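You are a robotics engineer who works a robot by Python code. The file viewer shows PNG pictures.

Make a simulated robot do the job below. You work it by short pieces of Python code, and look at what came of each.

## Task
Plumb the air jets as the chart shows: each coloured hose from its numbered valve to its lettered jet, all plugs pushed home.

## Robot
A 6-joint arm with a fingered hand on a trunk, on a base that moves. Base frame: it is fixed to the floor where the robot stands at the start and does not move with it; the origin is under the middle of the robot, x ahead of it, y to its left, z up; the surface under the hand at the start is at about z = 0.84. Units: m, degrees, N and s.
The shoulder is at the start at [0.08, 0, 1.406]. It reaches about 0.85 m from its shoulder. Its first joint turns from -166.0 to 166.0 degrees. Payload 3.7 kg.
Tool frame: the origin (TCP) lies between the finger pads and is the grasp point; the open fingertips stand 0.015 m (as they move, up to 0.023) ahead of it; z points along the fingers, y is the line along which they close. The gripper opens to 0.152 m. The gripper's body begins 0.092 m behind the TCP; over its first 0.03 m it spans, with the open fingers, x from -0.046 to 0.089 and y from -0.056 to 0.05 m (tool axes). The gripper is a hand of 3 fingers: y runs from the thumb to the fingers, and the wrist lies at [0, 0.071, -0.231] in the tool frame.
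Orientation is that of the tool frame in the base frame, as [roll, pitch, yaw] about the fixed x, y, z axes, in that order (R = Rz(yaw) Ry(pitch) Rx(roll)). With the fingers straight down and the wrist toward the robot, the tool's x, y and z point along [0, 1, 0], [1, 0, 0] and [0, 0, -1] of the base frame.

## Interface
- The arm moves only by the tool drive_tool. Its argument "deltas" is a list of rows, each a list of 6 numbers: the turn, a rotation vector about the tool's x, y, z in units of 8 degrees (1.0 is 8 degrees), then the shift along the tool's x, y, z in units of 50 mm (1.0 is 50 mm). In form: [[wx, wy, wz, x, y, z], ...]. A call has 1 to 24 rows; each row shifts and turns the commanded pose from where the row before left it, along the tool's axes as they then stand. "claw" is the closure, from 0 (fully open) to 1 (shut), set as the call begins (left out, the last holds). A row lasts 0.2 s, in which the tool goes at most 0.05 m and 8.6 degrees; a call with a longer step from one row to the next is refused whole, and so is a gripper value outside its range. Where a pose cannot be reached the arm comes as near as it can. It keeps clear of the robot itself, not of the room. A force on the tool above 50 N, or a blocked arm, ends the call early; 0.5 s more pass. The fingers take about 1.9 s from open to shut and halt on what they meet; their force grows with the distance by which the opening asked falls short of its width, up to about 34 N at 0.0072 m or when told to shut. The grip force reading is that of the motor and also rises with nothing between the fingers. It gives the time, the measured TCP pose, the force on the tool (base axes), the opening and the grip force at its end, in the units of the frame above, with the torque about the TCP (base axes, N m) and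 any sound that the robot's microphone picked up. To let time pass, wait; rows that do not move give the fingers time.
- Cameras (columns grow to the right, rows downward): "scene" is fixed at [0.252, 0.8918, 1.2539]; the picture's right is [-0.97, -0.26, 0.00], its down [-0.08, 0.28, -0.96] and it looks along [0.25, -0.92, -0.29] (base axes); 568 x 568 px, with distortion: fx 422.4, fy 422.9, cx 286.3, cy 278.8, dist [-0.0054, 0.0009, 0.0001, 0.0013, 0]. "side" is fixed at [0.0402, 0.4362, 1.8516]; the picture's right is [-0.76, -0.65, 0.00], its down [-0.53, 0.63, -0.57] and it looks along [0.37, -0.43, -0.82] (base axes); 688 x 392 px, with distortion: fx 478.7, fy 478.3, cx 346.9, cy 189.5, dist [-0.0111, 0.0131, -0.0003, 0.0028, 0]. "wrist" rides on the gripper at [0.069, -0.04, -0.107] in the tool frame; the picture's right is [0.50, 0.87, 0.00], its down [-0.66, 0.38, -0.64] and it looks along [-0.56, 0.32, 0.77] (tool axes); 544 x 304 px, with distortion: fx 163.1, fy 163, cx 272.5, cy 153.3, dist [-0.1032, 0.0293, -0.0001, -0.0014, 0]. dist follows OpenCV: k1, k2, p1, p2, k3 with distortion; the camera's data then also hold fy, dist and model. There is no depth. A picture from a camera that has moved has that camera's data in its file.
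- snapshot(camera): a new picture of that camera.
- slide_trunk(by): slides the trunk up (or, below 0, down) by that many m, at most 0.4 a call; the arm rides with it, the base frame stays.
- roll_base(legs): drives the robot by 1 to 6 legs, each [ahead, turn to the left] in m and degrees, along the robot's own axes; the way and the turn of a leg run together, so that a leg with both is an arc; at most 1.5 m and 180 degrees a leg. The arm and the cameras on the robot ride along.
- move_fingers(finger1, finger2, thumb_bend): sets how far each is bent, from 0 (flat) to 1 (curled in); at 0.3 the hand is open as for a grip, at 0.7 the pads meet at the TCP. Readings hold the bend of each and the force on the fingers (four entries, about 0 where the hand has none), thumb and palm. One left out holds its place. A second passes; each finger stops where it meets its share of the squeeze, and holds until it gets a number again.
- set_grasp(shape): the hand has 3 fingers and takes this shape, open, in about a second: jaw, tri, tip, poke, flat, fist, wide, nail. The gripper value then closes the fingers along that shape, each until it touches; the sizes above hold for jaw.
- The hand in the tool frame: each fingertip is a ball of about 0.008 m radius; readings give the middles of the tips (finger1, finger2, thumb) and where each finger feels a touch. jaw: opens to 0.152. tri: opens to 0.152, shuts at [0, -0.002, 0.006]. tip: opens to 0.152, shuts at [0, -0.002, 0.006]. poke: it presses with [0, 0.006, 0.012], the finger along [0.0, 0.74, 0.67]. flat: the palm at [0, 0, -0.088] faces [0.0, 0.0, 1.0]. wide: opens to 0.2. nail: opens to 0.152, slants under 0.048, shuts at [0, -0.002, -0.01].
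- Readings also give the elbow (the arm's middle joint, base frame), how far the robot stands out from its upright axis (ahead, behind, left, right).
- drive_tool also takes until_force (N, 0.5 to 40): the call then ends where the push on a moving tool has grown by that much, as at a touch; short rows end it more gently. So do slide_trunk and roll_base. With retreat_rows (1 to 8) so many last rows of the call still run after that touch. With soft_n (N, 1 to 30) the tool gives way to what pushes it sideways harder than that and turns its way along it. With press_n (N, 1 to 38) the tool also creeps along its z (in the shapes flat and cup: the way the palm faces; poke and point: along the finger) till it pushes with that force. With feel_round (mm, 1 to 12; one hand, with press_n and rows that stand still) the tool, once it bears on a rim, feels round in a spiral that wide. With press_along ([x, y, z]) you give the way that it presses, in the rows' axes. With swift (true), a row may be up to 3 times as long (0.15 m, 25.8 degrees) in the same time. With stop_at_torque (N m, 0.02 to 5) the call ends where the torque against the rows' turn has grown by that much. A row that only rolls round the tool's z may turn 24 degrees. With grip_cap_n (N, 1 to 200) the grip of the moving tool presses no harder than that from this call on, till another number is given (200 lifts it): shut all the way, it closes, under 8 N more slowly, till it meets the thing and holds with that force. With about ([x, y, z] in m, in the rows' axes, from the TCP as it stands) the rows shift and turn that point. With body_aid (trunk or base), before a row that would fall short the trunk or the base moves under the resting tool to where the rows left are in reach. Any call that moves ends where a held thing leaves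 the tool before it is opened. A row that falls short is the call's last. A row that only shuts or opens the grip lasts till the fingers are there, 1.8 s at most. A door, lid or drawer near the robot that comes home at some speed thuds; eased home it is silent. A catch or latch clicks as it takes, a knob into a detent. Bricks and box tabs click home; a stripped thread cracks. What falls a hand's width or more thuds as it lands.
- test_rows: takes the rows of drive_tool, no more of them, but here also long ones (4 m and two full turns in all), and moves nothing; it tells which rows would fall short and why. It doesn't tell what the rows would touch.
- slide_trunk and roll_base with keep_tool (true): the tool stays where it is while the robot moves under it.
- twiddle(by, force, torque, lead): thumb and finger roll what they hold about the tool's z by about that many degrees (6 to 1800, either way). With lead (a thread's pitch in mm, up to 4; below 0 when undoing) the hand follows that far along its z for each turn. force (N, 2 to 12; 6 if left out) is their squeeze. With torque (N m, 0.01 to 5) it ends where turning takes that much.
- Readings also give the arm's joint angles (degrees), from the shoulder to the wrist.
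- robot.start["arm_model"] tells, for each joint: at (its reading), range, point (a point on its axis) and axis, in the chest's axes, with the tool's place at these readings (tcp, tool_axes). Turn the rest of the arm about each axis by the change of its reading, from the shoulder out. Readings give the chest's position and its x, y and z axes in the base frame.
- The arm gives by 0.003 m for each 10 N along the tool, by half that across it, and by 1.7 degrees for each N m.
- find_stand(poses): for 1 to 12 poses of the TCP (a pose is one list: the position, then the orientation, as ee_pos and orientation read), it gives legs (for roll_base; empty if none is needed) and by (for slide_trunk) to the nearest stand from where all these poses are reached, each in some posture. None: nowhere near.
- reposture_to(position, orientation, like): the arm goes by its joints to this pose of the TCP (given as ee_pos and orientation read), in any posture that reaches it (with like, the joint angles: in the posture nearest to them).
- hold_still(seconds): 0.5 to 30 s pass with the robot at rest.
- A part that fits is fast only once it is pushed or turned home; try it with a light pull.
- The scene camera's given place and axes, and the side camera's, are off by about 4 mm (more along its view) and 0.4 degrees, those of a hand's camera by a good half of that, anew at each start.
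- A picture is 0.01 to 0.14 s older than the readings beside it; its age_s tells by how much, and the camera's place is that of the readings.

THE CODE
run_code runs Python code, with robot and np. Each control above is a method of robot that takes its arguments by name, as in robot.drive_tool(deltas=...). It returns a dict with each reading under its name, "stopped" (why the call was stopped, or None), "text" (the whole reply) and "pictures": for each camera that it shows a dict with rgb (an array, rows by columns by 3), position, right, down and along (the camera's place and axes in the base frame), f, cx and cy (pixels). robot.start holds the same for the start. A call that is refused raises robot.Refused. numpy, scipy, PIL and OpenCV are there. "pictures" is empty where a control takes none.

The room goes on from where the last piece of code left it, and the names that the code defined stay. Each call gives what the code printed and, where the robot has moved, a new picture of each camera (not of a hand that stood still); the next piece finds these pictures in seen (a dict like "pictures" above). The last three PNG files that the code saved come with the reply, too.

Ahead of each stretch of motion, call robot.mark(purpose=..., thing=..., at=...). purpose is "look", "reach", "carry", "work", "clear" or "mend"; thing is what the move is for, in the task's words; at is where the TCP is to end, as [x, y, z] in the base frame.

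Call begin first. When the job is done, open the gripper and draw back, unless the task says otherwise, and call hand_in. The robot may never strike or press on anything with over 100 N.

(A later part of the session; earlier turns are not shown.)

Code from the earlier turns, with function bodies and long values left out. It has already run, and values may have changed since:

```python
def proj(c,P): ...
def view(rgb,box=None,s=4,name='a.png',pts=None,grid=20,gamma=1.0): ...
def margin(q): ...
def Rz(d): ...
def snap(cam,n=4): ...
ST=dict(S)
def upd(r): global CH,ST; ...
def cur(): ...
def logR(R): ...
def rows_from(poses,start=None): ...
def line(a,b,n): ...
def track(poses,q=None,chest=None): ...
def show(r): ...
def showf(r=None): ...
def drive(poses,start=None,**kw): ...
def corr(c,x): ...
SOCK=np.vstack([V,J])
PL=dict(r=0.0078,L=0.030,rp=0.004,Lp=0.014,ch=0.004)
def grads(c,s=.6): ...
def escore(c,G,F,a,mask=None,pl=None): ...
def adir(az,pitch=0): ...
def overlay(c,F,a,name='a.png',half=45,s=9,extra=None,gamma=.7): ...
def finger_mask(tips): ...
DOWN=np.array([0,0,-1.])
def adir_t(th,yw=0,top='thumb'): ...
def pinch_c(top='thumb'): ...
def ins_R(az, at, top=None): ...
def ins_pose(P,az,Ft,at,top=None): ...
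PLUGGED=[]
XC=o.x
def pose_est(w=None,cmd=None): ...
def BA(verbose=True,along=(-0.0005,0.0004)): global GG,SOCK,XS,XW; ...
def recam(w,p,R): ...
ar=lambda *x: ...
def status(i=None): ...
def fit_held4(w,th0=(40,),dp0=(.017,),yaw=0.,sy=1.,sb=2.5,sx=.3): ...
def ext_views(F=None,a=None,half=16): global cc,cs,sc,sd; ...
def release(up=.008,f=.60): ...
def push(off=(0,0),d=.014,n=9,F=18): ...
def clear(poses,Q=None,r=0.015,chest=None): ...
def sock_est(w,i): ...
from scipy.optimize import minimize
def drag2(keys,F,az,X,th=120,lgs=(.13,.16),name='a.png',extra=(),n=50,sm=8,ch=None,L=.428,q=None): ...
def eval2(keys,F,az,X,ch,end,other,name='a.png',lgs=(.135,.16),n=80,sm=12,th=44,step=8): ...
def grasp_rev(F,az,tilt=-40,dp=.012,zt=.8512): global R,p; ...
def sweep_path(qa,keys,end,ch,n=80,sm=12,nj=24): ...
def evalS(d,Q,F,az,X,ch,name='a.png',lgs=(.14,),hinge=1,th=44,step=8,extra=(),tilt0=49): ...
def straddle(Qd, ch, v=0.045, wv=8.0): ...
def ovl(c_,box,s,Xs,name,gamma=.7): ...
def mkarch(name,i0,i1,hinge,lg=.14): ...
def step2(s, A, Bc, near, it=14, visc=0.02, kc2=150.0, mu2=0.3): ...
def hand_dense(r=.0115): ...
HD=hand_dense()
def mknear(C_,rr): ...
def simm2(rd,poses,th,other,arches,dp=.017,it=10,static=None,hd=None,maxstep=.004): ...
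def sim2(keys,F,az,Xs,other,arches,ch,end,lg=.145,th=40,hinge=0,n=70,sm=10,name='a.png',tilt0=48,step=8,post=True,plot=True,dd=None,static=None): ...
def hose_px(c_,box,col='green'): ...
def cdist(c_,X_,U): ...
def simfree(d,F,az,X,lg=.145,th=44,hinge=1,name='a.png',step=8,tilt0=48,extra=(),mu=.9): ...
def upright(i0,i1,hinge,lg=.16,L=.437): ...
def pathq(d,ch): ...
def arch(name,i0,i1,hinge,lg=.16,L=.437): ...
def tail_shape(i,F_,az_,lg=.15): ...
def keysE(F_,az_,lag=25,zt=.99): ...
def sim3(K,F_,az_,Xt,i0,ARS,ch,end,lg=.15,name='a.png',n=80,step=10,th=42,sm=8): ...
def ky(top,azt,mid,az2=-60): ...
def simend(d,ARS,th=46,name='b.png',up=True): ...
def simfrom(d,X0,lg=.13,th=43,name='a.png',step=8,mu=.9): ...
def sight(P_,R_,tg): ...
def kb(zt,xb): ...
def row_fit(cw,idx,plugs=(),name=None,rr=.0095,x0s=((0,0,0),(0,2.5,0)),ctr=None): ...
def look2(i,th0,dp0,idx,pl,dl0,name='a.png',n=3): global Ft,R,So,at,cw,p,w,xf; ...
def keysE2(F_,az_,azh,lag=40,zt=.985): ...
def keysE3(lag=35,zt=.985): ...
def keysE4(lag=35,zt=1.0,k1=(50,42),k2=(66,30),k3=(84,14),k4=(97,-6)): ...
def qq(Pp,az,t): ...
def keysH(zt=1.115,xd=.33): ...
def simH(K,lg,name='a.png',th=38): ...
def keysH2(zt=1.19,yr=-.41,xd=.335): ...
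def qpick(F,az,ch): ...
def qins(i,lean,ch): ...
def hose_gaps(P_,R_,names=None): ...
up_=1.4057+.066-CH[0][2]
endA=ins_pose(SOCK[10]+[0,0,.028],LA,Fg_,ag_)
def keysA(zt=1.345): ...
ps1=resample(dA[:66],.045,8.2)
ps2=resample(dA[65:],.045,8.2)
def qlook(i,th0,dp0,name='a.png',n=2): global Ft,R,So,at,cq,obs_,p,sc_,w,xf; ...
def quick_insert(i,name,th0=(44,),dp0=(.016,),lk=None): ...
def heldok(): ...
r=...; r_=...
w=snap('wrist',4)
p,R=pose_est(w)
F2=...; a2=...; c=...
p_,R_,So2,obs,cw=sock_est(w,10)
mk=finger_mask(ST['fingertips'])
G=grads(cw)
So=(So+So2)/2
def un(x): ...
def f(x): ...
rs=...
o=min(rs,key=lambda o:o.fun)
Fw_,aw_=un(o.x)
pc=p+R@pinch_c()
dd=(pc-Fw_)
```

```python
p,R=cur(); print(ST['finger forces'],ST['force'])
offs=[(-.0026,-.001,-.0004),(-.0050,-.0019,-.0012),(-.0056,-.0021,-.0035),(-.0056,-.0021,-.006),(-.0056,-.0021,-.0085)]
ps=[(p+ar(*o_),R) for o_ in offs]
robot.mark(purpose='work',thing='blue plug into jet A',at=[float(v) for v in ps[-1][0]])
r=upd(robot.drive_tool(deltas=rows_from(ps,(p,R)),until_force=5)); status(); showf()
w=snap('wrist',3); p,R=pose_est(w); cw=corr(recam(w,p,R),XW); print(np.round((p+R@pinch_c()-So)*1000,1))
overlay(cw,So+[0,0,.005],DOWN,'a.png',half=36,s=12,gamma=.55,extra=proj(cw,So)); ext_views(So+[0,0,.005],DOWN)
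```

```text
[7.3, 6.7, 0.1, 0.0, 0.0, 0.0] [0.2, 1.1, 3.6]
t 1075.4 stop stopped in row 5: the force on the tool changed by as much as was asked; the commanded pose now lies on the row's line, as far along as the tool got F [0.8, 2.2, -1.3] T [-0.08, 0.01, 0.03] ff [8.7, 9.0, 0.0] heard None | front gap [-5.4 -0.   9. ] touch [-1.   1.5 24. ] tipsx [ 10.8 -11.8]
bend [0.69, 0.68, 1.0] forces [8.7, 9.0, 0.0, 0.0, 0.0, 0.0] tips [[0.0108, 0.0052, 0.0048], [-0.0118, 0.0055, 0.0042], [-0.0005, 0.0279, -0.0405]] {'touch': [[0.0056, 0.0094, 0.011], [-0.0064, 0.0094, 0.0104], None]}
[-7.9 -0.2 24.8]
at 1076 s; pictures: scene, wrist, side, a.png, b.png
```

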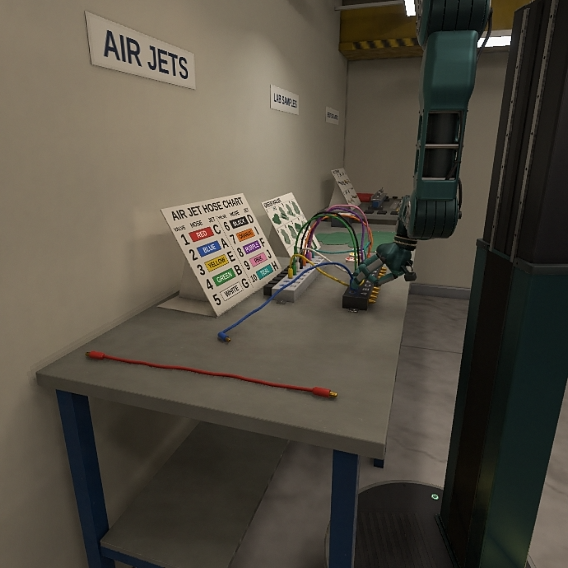

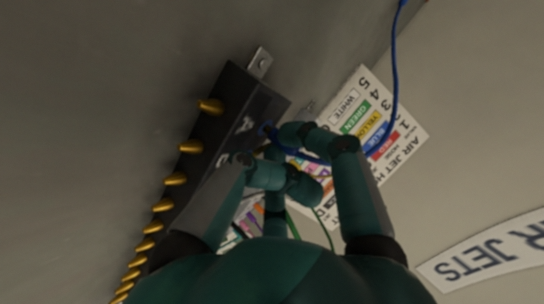

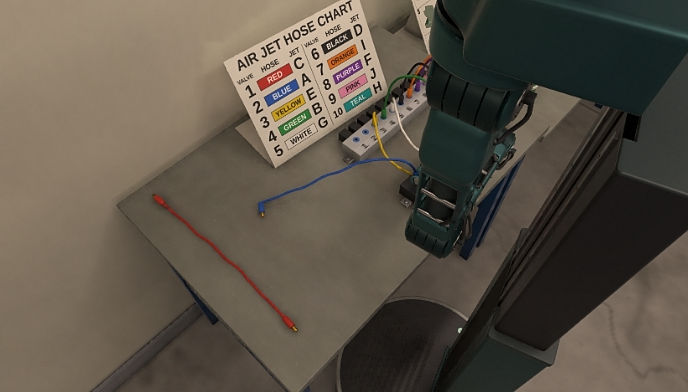

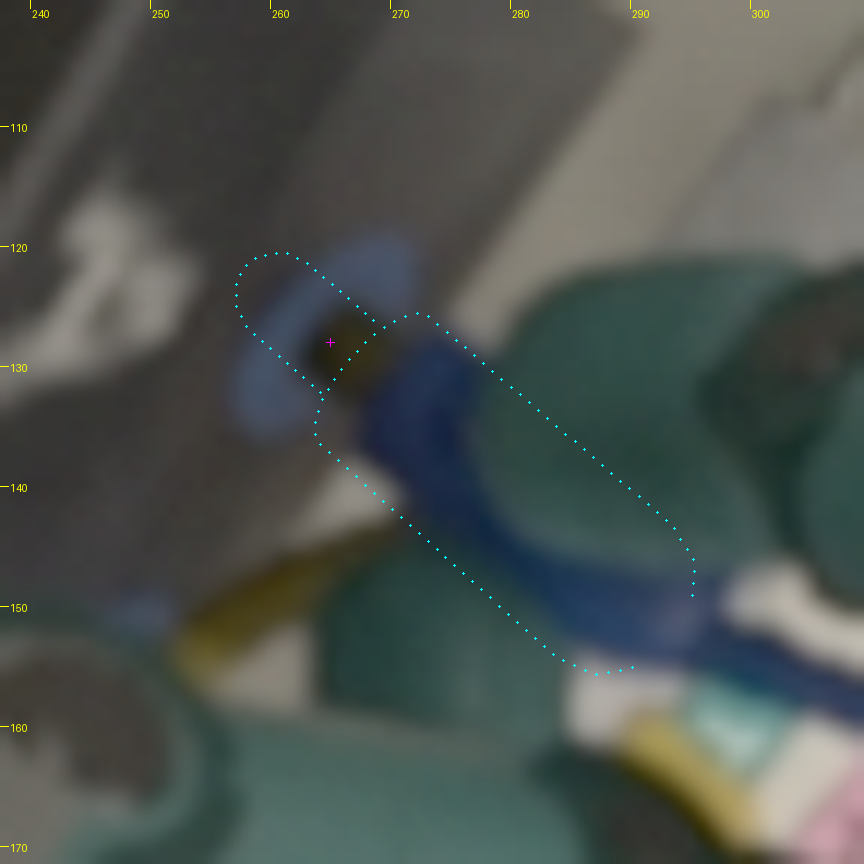

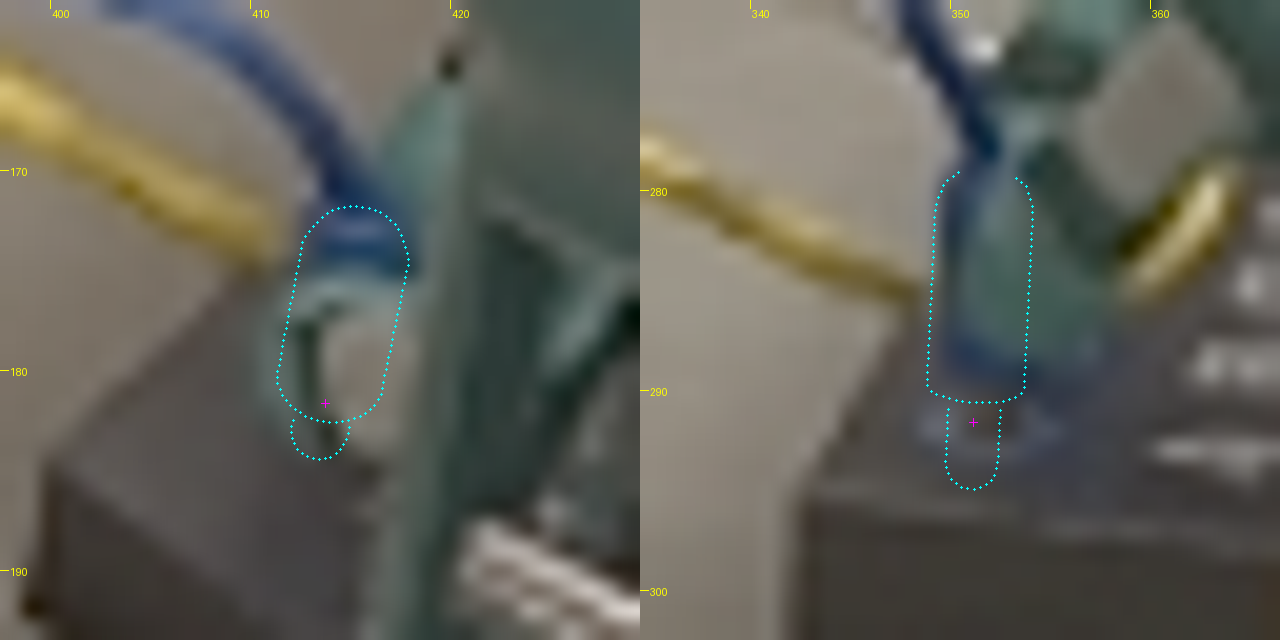

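```python
r=push((-.001,-.0004),.0065,4,5); showf()
w=snap('wrist',3); p,R=pose_est(w); cw=corr(recam(w,p,R),XW); print(np.round((p+R@pinch_c()-So)*1000,1))
overlay(cw,So+[0,0,.005],DOWN,'a.png',half=36,s=12,gamma=.55,extra=proj(cw,So)); ext_views(So+[0,0,.005],DOWN)
```

```text
t 1076.9 stop stopped in row 3: the force on the tool changed by as much as was asked; the commanded pose now lies on the row's line, as far along as the tool got F [0.7, 1.0, 0.5] T [-0.14, -0.07, 0.0] ff [8.1, 8.3, 0.0] heard None | front gap [-5.3 -0.1  8.6] touch [-1.8  1.9 24.1] tipsx [ 10.8 -11.8]
bend [0.69, 0.68, 1.0] forces [8.1, 8.3, 0.0, 0.0, 0.0, 0.0] tips [[0.0108, 0.0052, 0.0048], [-0.0118, 0.0055, 0.0042], [-0.0005, 0.0279, -0.0405]] {'touch': [[0.006, 0.009, 0.0102], [-0.0057, 0.0096, 0.0095], None]}
[-8.  -0.2 24.2]
at 1077 s; pictures: scene, wrist, side, a.png, b.png
```

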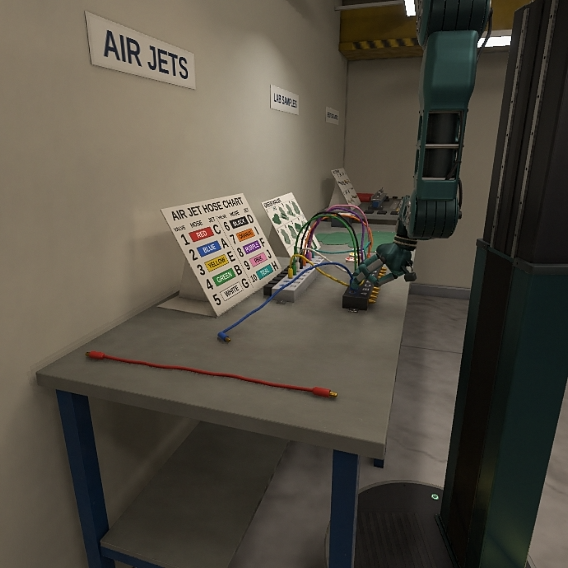

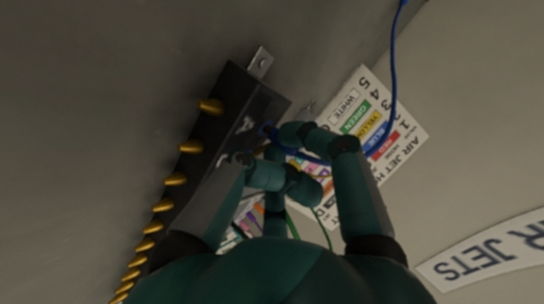

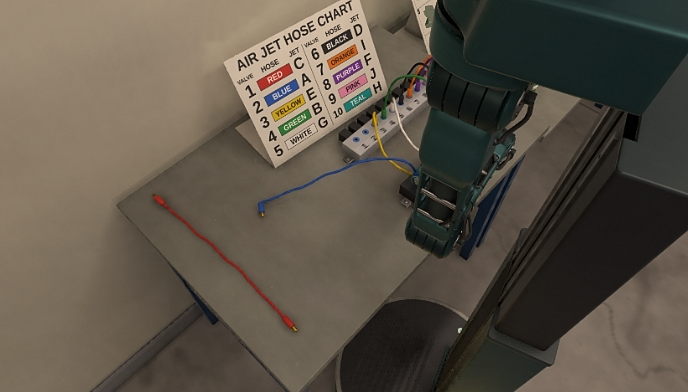

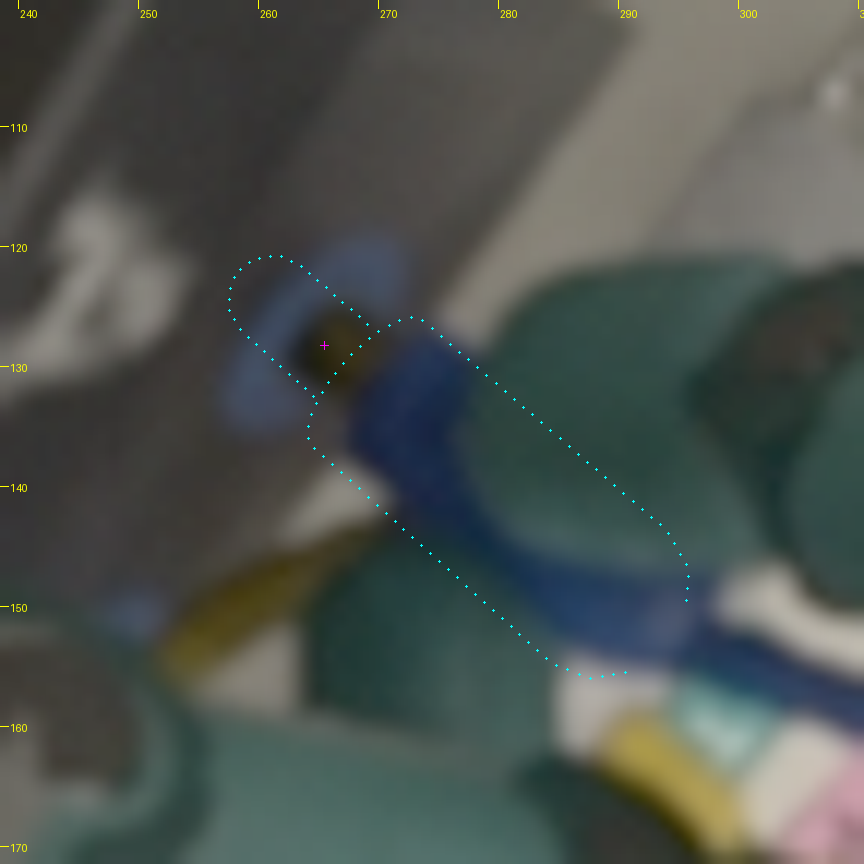

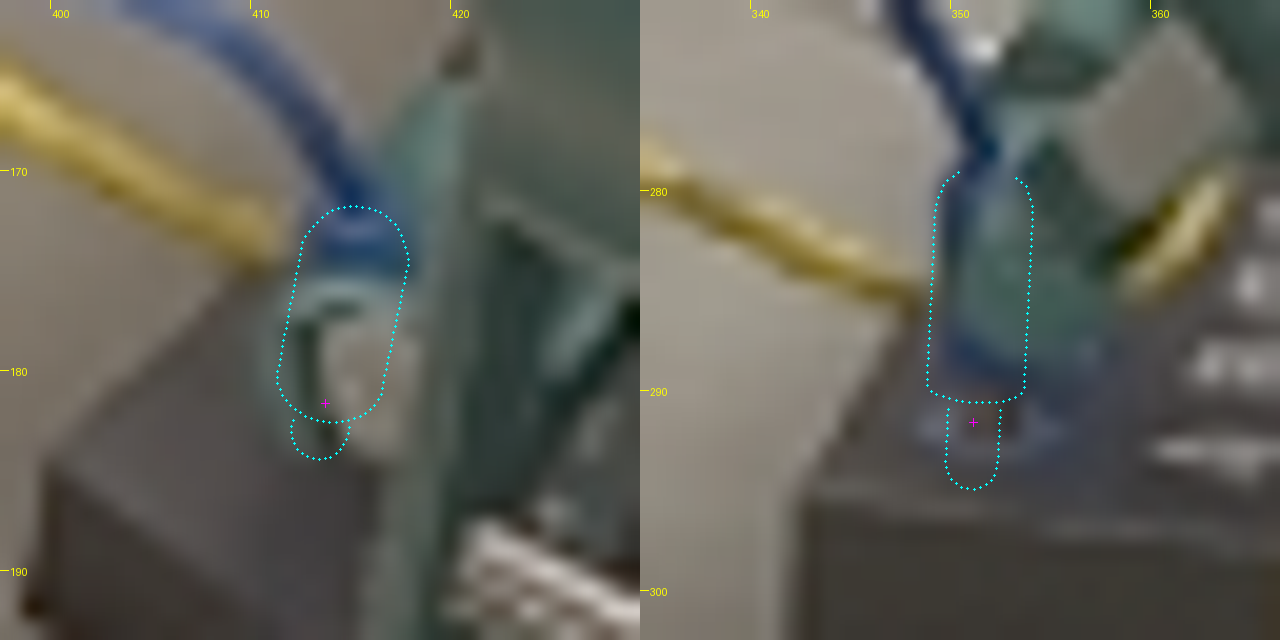

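```python
r=push((0,-.0002),.0065,4,10); showf()
w=snap('wrist',3); p,R=pose_est(w); cw=corr(recam(w,p,R),XW); print(np.round((p+R@pinch_c()-So)*1000,1))
overlay(cw,So+[0,0,.005],DOWN,'a.png',half=36,s=12,gamma=.55,extra=proj(cw,So)); ext_views(So+[0,0,.005],DOWN)
```

```text
t 1078.5 stop stopped in row 5: the force on the tool changed by as much as was asked; the commanded pose now lies on the row's line, as far along as the tool got F [0.0, 2.0, 0.7] T [-0.15, -0.01, 0.04] ff [7.6, 10.1, 0.1] heard None | front gap [-5.6  0.3  6.7] touch [-1.7  2.3 21.7] tipsx [ 10.7 -11.8]
bend [0.69, 0.68, 1.0] forces [7.6, 10.1, 0.1, 0.1, 0.0, 0.1] tips [[0.0107, 0.0059, 0.0043], [-0.0118, 0.0055, 0.0042], [-0.0005, 0.0279, -0.0405]] {'touch': [[0.0061, 0.0091, 0.01], [-0.0062, 0.0093, 0.0109], None]}
[-8.2  0.2 23.1]
at 1078 s; pictures: scene, wrist, side, a.png, b.png
```

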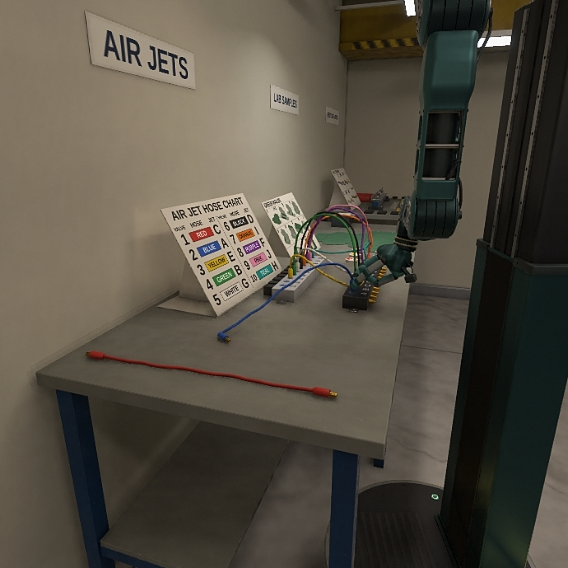

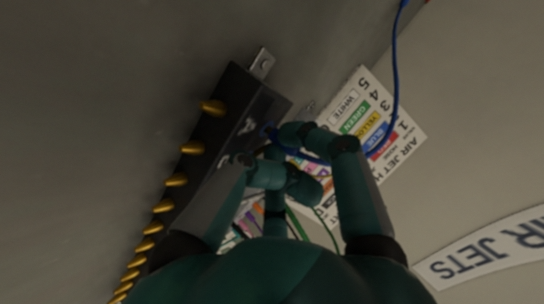

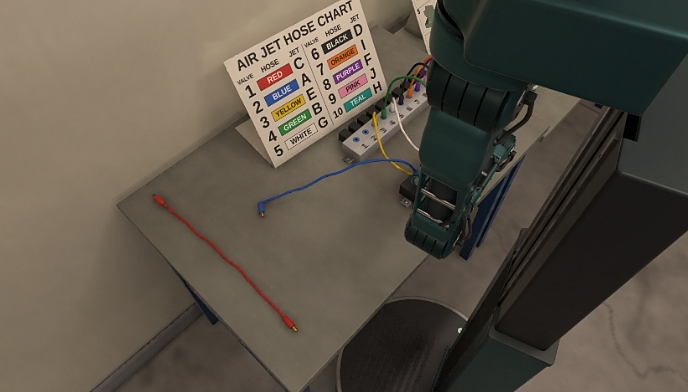

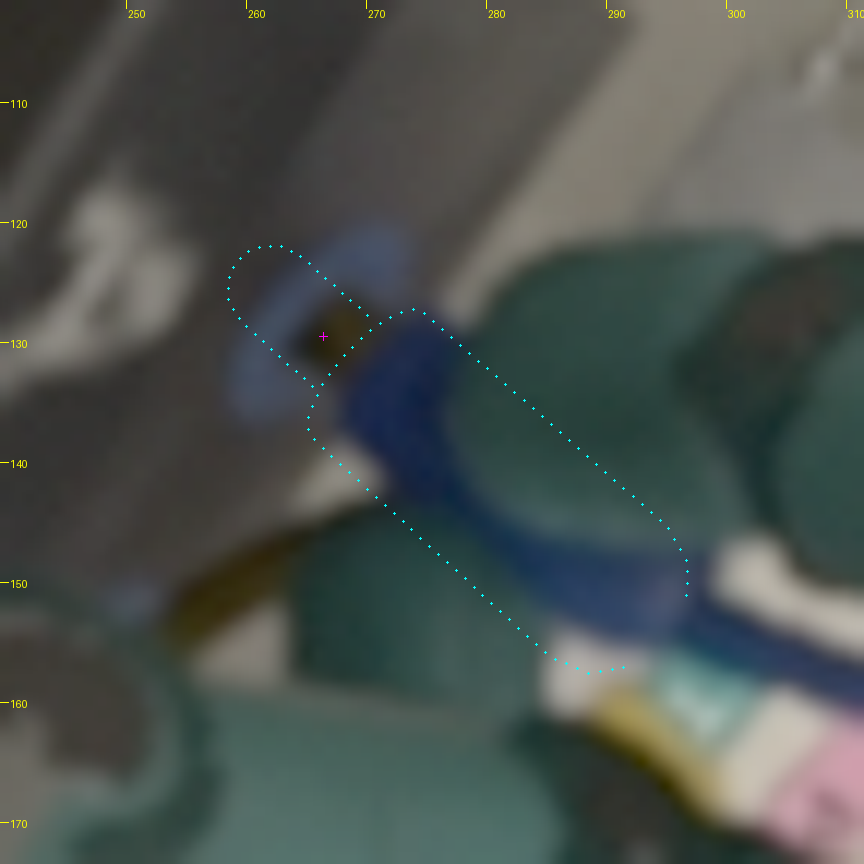

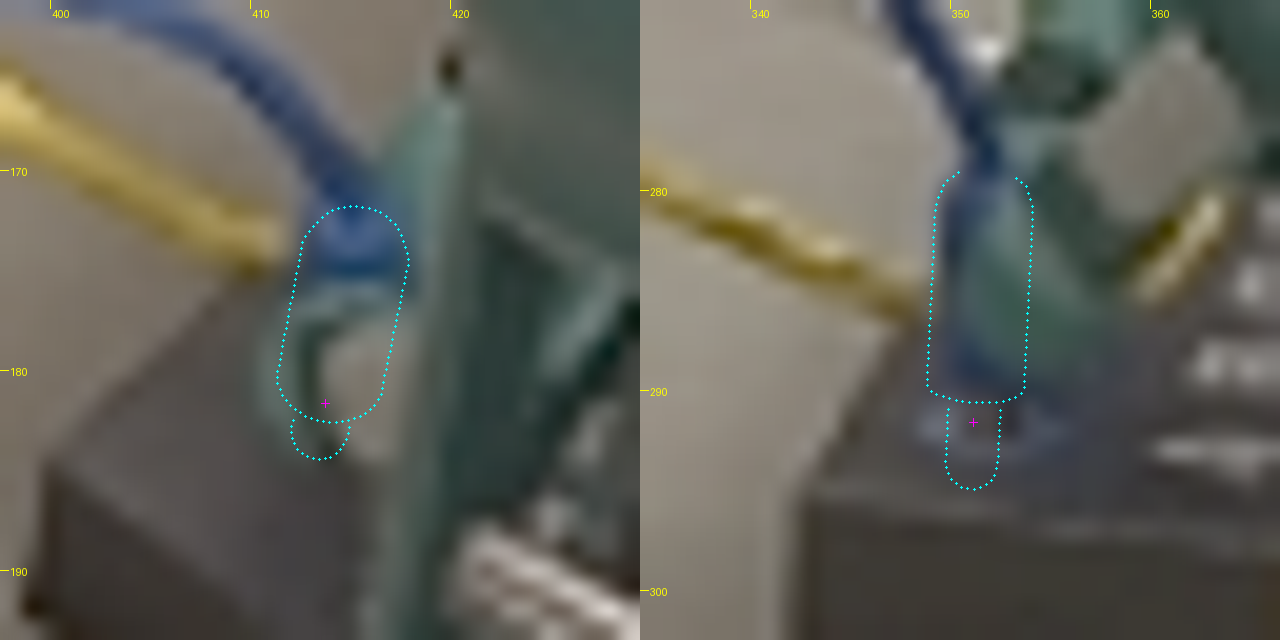

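```python
r=push((0,0),.011,6,16); showf()
w=snap('wrist',3); p,R=pose_est(w); cw=corr(recam(w,p,R),XW); print(np.round((p+R@pinch_c()-So)*1000,1))
overlay(cw,So+[0,0,.000],DOWN,'a.png',half=36,s=12,gamma=.55,extra=proj(cw,So)); ext_views(So+[0,0,.000],DOWN)
```

```text
t 1080.2 stop stopped in row 6: the force on the tool changed by as much as was asked; the commanded pose now lies on the row's line, as far along as the tool got F [-0.6, 2.1, 4.1] T [-0.13, -0.06, -0.08] ff [7.6, 14.1, 0.0] heard None | front gap [-5.6 -0.6  6.2] touch [-1.9  2.1 20.9] tipsx [ 10.7 -11.8]
bend [0.69, 0.69, 1.0] forces [7.6, 14.1, 0.0, 0.0, 0.1, 0.1] tips [[0.0107, 0.0059, 0.0043], [-0.0118, 0.0055, 0.0042], [0.0001, 0.0287, -0.0403]] {'touch': [[0.0068, 0.0093, 0.0098], [-0.006, 0.0086, 0.0115], None]}
[-8.4 -0.2 22.2]
at 1080 s; pictures: scene, wrist, side, a.png, b.png
```

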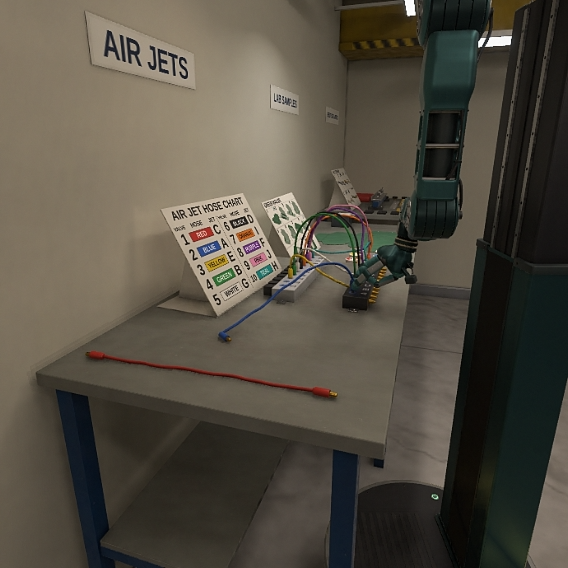

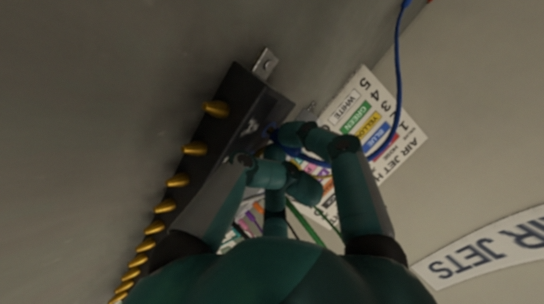

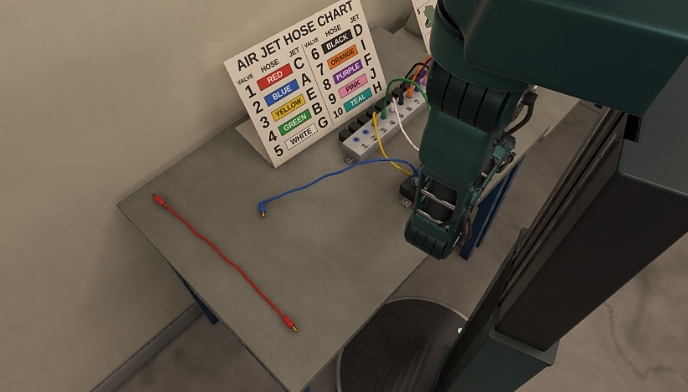

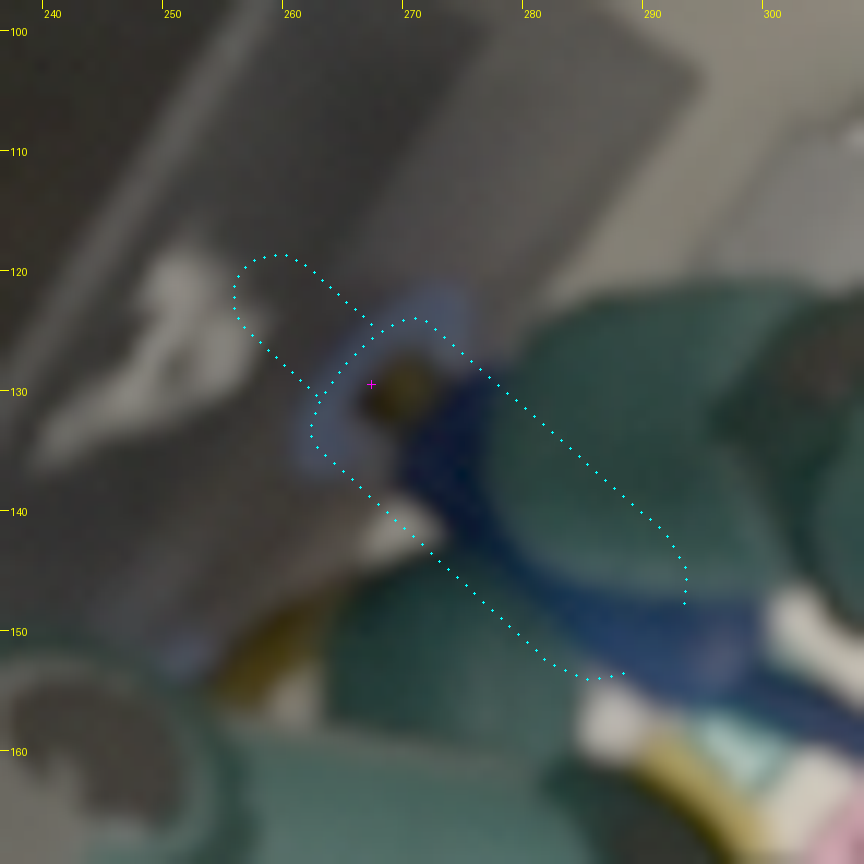

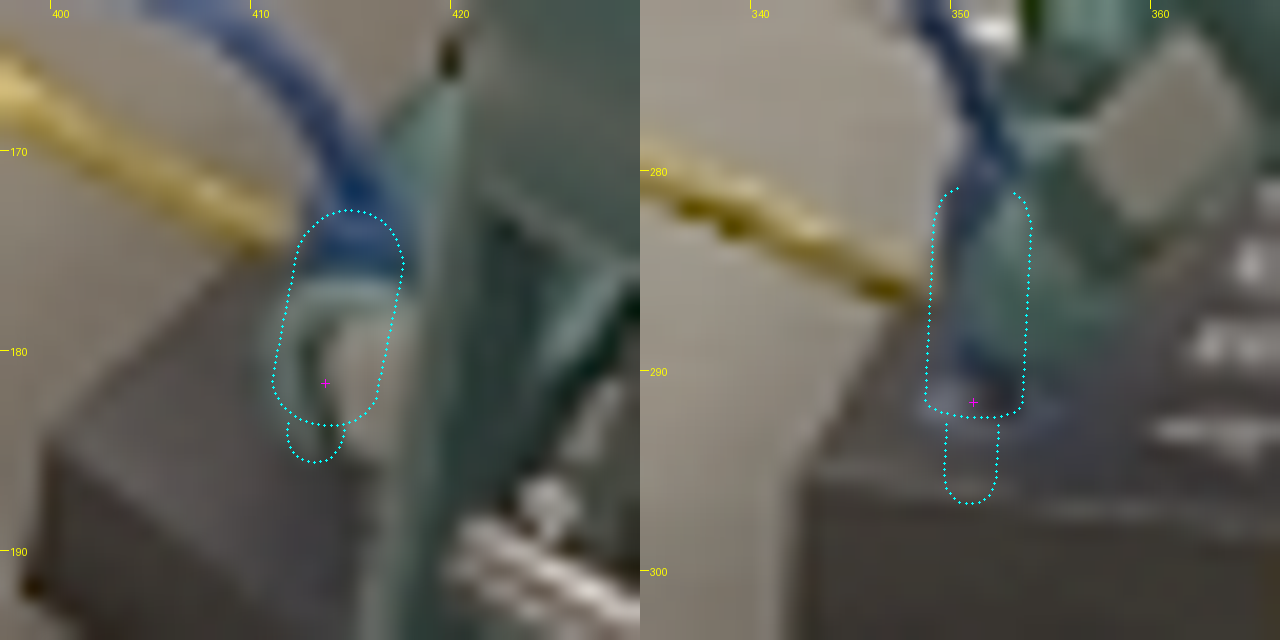

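```python
p,R=cur(); pe_,Re_=pose_est(); print(np.round((pe_-p)*1000,1))
_,_,So3,obs,_=sock_est(w,10); print(np.round((So3-So)*1000,1),obs)
def f(x): 
    a=ar(np.sin(np.radians(x[0])),np.sin(np.radians(x[1])),0); a[2]=-np.sqrt(1-a@a); F=So3+ar(x[2],x[3],0)/1e3-a*x[4]/1e3
    return -escore(cw,G,F,a,mk)+.02*(x[2]**2+x[3]**2)+.0005*(x[0]**2+x[1]**2)
mk=finger_mask(ST['fingertips']); G=grads(cw); x0=np.array([0,0,0,0,7.]); o=minimize(f,x0,method='Nelder-Mead',options=dict(initial_simplex=x0+np.vstack([np.zeros(5),np.diag([3,3,.5,.5,1.])]))); print(np.round(o.x,1),o.fun)
def plug_gap(P_,R_,i,top=.030):
    C_=HD[0]@R_.T+P_; X=SOCK[i]+np.outer(np.linspace(0,top-.005,12),[0,0,1]); return round(float((np.linalg.norm(C_[:,None]-X,axis=2)-HD[1][:,None]-.0065).min())*1000,1)
ax_=(So+So3)/2
for da in (0,-20,-30,-38,-45):
    Rn=Rz(da)@R; Pn=ax_+Rz(da)@(p-ax_); Q=track([(Pn,Rn)]); print(da,np.round(Q[0]),round(margin(Q[0])),'gap to B now/home',plug_gap(Pn,Rn,11),plug_gap(Pn-[0,0,.008],Rn,11),clear([(Pn-[0,0,.008],Rn)],None,.0115))
for lean in (150,160,170):
    Pn,Rn=ins_pose(So,lean,ar(0,.0067,.0055)+adir_t(44)*.017+adir_t(134)*-.001,adir_t(44)); Q=track([(Pn,Rn)]); print(lean,np.round(Q[0]),plug_gap(Pn,Rn,11),clear([(Pn,Rn)],None,.0115))
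```

```text
[0.7 0.  0. ]
[-1.4  1.2  0.7] [('arcs', np.float64(11.6))]
[ 1.6 -4.6  0.2  0.3  8.3] -0.3703474093197069
0 [ 99.  -6.  97.  10. -95. -95.] 20 gap to B now/home 1.5 -2.4 {'table': (0.0378, 0, 4), 'jet': (0.0024, 0, 4), 'plugs': (0.0003, 0, 5)}
-20 [ 99. -15. 105.  11. -90. -75.] 25 gap to B now/home 8.0 6.8 {'table': (0.0378, 0, 4), 'jet': (0.0024, 0, 4), 'plugs': (0.0062, 0, 5)}
-30 [ 97. -19. 108.  11. -87. -63.] 28 gap to B now/home 11.8 11.2 {'table': (0.0378, 0, 4), 'jet': (0.0024, 0, 4), 'plugs': (0.0101, 0, 5)}
-38 [ 93. -22. 110.  10. -84. -52.] 31 gap to B now/home 15.0 14.5 {'table': (0.0378, 0, 4), 'jet': (0.0024, 0, 4), 'plugs': (0.0134, 0, 5)}
-45 [ 89. -25. 111.   9. -81. -41.] 34 gap to B now/home 17.8 17.4 {'table': (0.0378, 0, 4), 'jet': (0.0024, 0, 4), 'plugs': (0.0163, 0, 5)}
150 [ 82. -21. 111.   2. -87. -38.] 8.1 {'table': (0.041, 0, 0), 'jet': (0.0056, 0, 0), 'plugs': (0.0069, 0, 5)}
160 [ 87. -18. 110.   3. -89. -52.] 4.8 {'table': (0.041, 0, 0), 'jet': (0.0056, 0, 0), 'plugs': (0.0036, 0, 5)}
170 [ 90. -15. 107.   4. -90. -65.] 1.7 {'table': (0.041, 0, 0), 'jet': (0.0056, 0, 0), 'plugs': (0.0011, 0, 5)}
at 1080 s; pictures: none, as the robot has not moved
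```

```python
ax_=So+[-.0012,.0006,0]; ps=[(ax_+Rz(da)@(p-ax_)+[0,0,.0005],Rz(da)@R) for da in np.linspace(0,-42,8)[1:]]
robot.mark(purpose='mend',thing='blue plug in jet A: turn the hand clear of the green plug',at=[float(v) for v in ps[-1][0]])
r=upd(robot.drive_tool(deltas=rows_from(ps,(p,R)),until_force=9)); show(r); status(); showf()
w=snap('wrist',4); p,R,So4,obs,cw=sock_est(w,10); print(np.round((So4-So)*1000,1),obs,np.round((p+R@pinch_c()-So4)*1000,1))
overlay(cw,So4+[0,0,.007],DOWN,'a.png',half=36,s=12,gamma=.55,extra=proj(cw,So4)); ext_views(So4+[0,0,.007],DOWN)
```

```text
t 1082.3 stop None pos [0.352, -0.1982, 0.8953] rpy [129.9, -3.9, 58.8] F [-1.9, 2.0, 1.3] w 0.0361 ff 9.4 q [90.6, -23.1, 0.0, 110.9, 9.8, -83.5, -45.4] chest [0.1175, -0.0064, 1.4699]
t 1082.3 stop None F [-1.9, 2.0, 1.3] T [0.02, -0.02, 0.02] ff [9.8, 8.4, 0.1] heard None | front gap [-4.5  4.   6.1] touch [ 0.2  1.5 19.6] tipsx [  8.7 -12.5]
bend [0.7, 0.67, 1.0] forces [9.8, 8.4, 0.1, 0.0, 0.0, 0.0] tips [[0.0087, 0.0051, 0.0027], [-0.0125, 0.0073, 0.0066], [0.0001, 0.0286, -0.0411]] {'touch': [[0.0052, 0.0079, 0.0124], [-0.0075, 0.0096, 0.012], None]}
[-1.9  1.7  0.7] [('arcs', np.float64(14.5))] [-4.4  2.5 21.7]
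at 1082 s; pictures: scene, wrist, side, a.png, b.png
```

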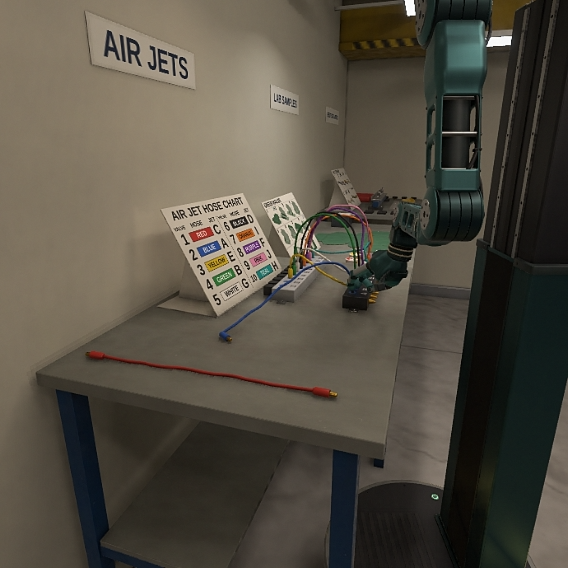

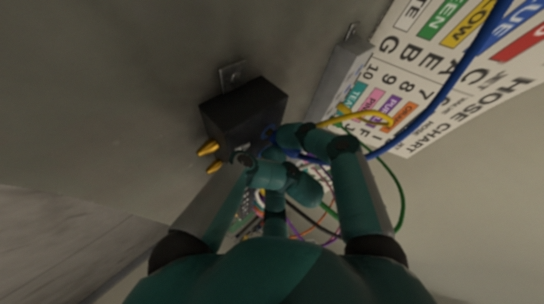

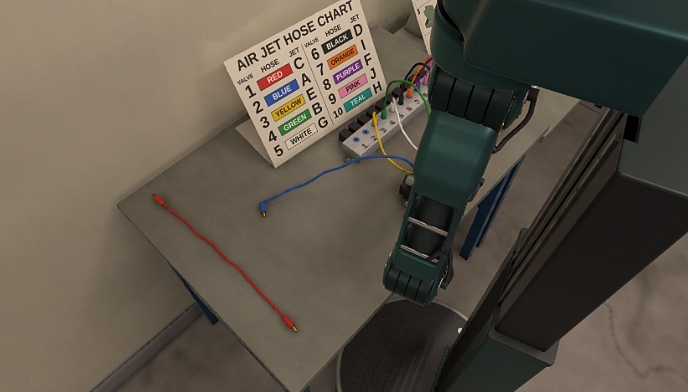

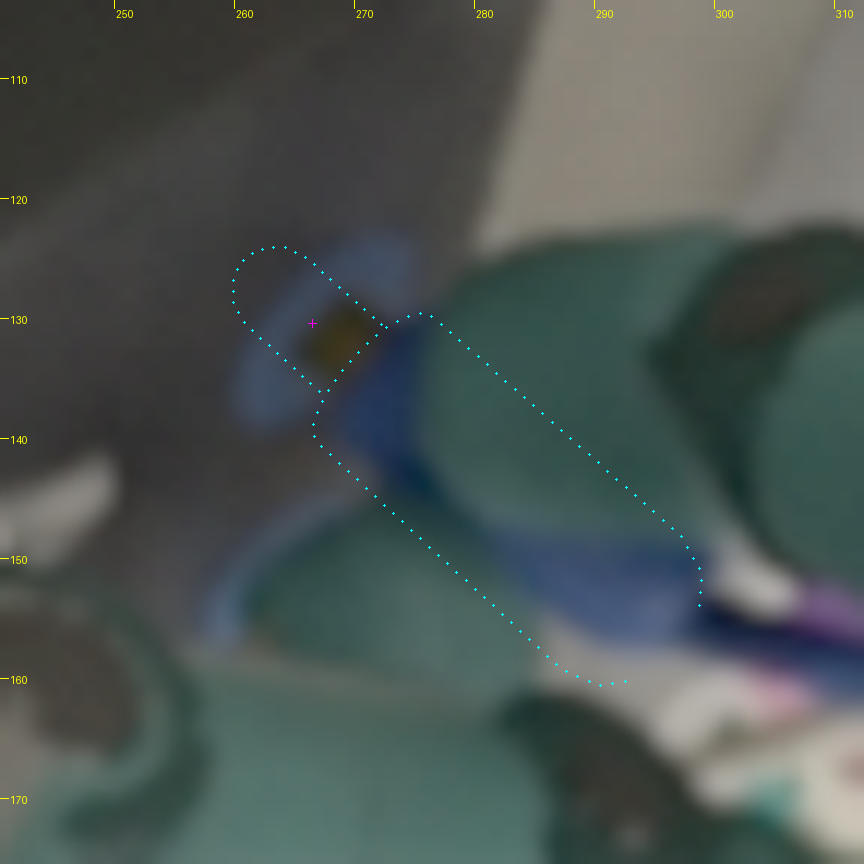

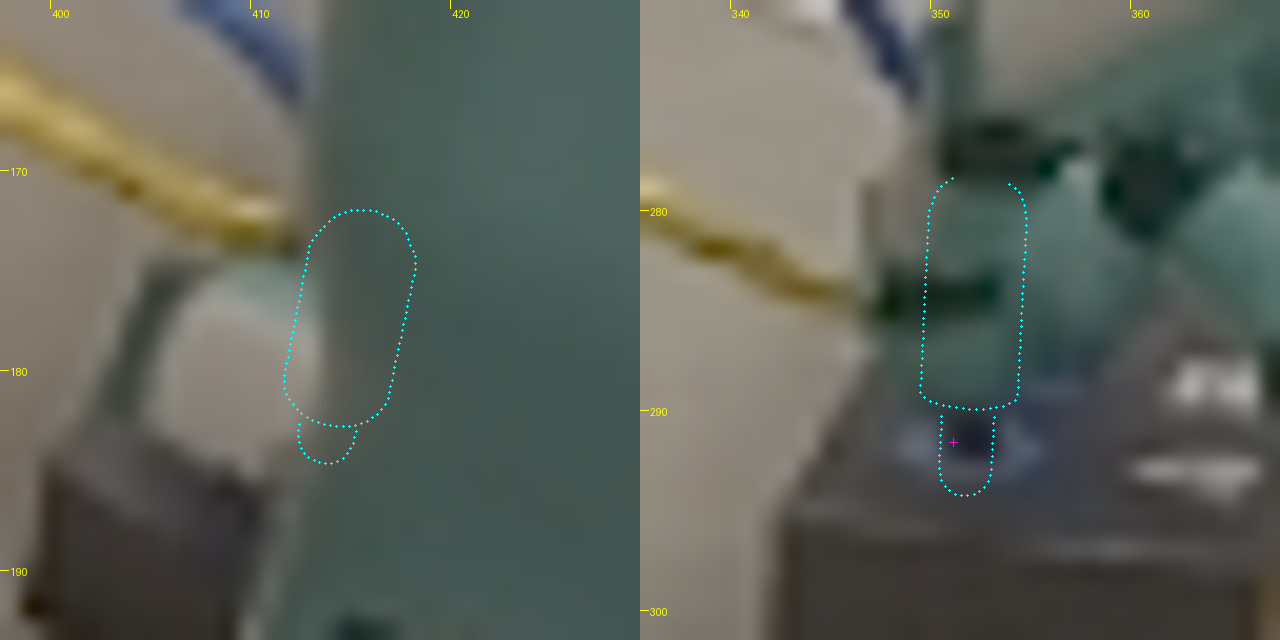

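```python
So=So4+[0,-.0003,-.0004]; pc_=ar(0,.0067,.006); R2=ins_R(148,adir_t(47)); P2=So+adir(148)*.0008+[0,0,.0075+.0165]-R2@pc_
print(np.round((P2-p)*1000,1),np.degrees(np.linalg.norm(logR(R.T@R2))),plug_gap(P2-[0,0,.009],R2,11),clear([(P2-[0,0,.009],R2)],None,.0115))
robot.mark(purpose='mend',thing='blue plug in jet A: centre the fingers on it',at=[float(v) for v in P2])
r=upd(robot.move_fingers(finger1=.66,finger2=.66)); showf()
w=snap('wrist',1); p,R=pose_est(w); cw=corr(recam(w,p,R),XW); overlay(cw,So+[0,0,.007],DOWN,'b.png',half=36,s=12,gamma=.55,extra=proj(cw,So))
s1=escore(cw,grads(cw),So+[0,0,.007],DOWN,finger_mask(ST['fingertips'])); print(s1)
r=drive(line((p,R),(P2,R2),2)+[(P2,R2)],start=(p,R),until_force=4)
r=upd(robot.move_fingers(finger1=1,finger2=1)); p,R=pose_est(); Ft=R.T@(So+[0,0,.0075]-p); status(); showf(); print(np.round((p+R@pinch_c()-So)*1000,1))
w=snap('wrist',3); p,R=pose_est(w); cw=corr(recam(w,p,R),XW); overlay(cw,So+[0,0,.007],DOWN,'a.png',half=36,s=12,gamma=.55,extra=proj(cw,So))
```

```text
[ 1.5 -3.3  2.8] 5.067057103066881 11.6 {'table': (0.0396, 0, 0), 'jet': (0.0042, 0, 0), 'plugs': (0.0105, 0, 5)}
bend [0.66, 0.65, 0.99] forces [0.1, 0.4, 0.0, 0.0, 0.1, 0.1] tips [[0.014, 0.008, 0.0062], [-0.0154, 0.0091, 0.0056], [0.0001, 0.0302, -0.0404]] {'touch': [None, [-0.0064, 0.0089, 0.0084], None]}
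0.3972191518131218
t 1085.0 stop None pos [0.3537, -0.2009, 0.8989] rpy [133.2, 0.2, 57.9] F [0.1, -0.1, -1.3] w 0.0378 ff 1.6 q [83.3, -23.4, 0.0, 113.4, 4.0, -84.4, -37.0] chest [0.1177, -0.008, 1.4691]
t 1085.9 stop None F [1.4, -0.1, -1.0] T [-0.04, -0.05, 0.0] ff [12.6, 13.3, 0.0] heard None | front gap [0.  0.  7.5] touch [-1.   1.3 25.1] tipsx [ 12.1 -11.1]
bend [0.67, 0.68, 1.0] forces [12.6, 13.3, 0.0, 0.0, 0.1, 0.0] tips [[0.0121, 0.007, 0.0038], [-0.0111, 0.0066, 0.0037], [0.0001, 0.0302, -0.0404]] {'touch': [[0.0074, 0.0076, 0.0049], [-0.006, 0.0063, 0.0046], None]}
[-1.8  1.6 25.7]
at 1086 s; pictures: scene, wrist, side, b.png, a.png
```

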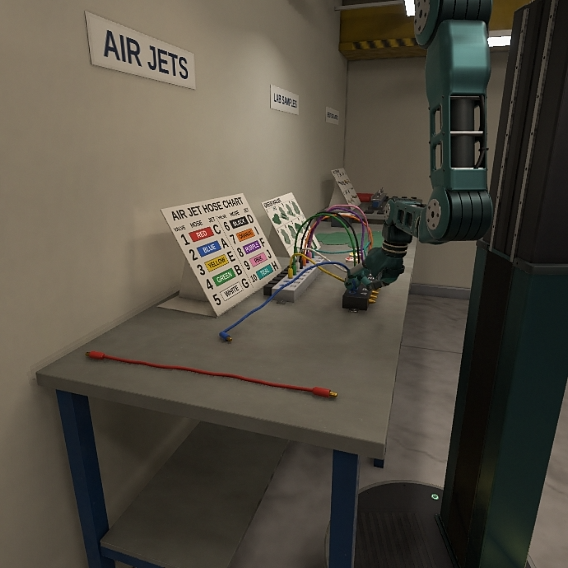

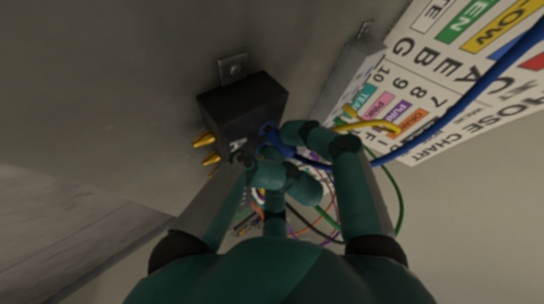

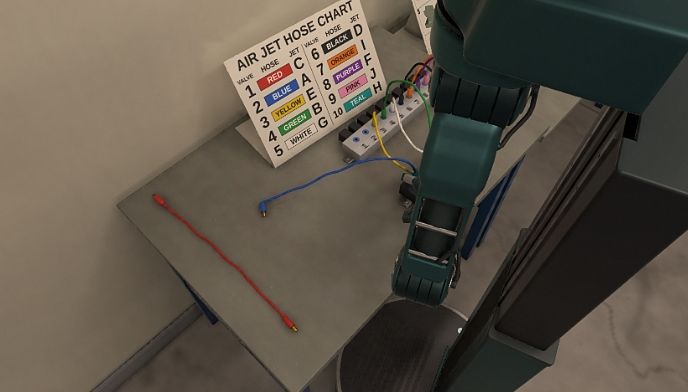

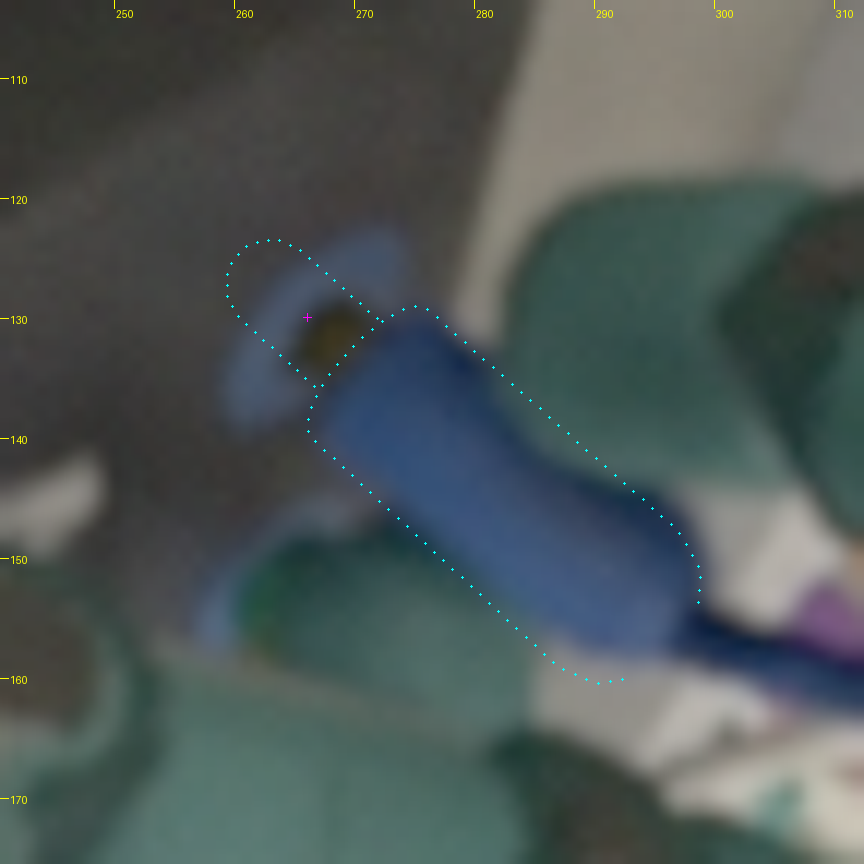

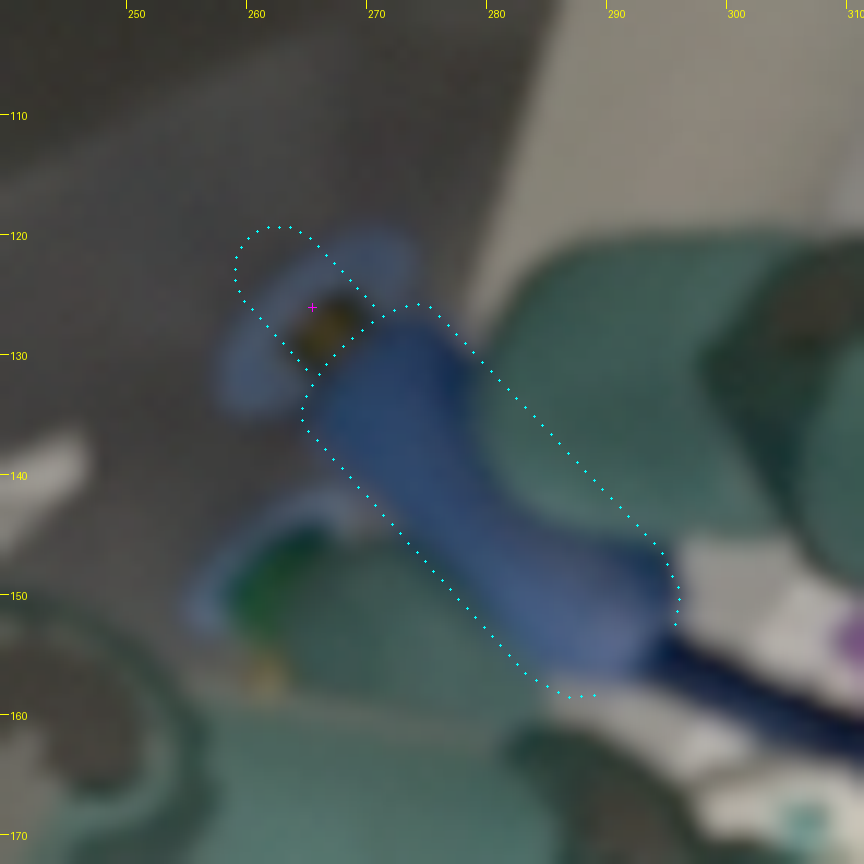

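```python
robot.mark(purpose='work',thing='blue plug into jet A',at=[float(v) for v in cur()[0]-[0,0,.008]])
F=np.array(ST['force']); r=push(np.clip(-F[:2]*.0003,-.001,.001),.013,7,17); showf()
if r.get('heard'):
    r=release(.005,.645); PLUGGED.append(10)
w=snap('wrist',3); p,R=pose_est(w); cw=corr(recam(w,p,R),XW); overlay(cw,So,DOWN,'a.png',half=36,s=12,gamma=.55,extra=proj(cw,So))
a=snap('scene',6); b=snap('side',6); cs=corr(b,XS); cc=corr(a,XC)
view(a['rgb'],(190,220,400,370),s=6,name='b.png',gamma=.7); view(b['rgb'],(230,100,440,240),s=6,name='c.png',gamma=.7)
```

```text
t 1087.9 stop None F [-2.2, -0.7, 10.7] T [-0.05, -0.09, -0.03] ff [13.1, 15.0, 0.0] heard snap | front gap [ 0.4 -0.4 -1.6] touch [-0.5  0.3 15.6] tipsx [ 12.1 -10.9]
bend [0.68, 0.69, 1.0] forces [13.1, 15.0, 0.0, 0.1, 0.1, 0.0] tips [[0.0121, 0.007, 0.0038], [-0.0109, 0.0057, 0.0034], [0.0001, 0.0302, -0.0404]] {'touch': [[0.0067, 0.0076, 0.0066], [-0.0064, 0.0065, 0.0044], None], 'heard': 'snap'}
t 1088.7 stop None F [-1.8, -2.6, 2.4] T [-0.02, -0.02, -0.02] ff [12.3, 15.3, 0.1] heard None | front gap [-0.2 -0.8 -0.9] touch [-0.7 -0.1 17.3] tipsx [ 12.1 -10.9]
bend [0.64, 0.64, 1.0] forces [0.0, 0.0, 0.1, 0.1, 0.1, 0.0] tips [[0.0175, 0.01, 0.0067], [-0.0178, 0.0102, 0.0058], [-0.0003, 0.0296, -0.0399]] {}
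at 1090 s; pictures: scene, wrist, side, a.png, b.png, c.png
```

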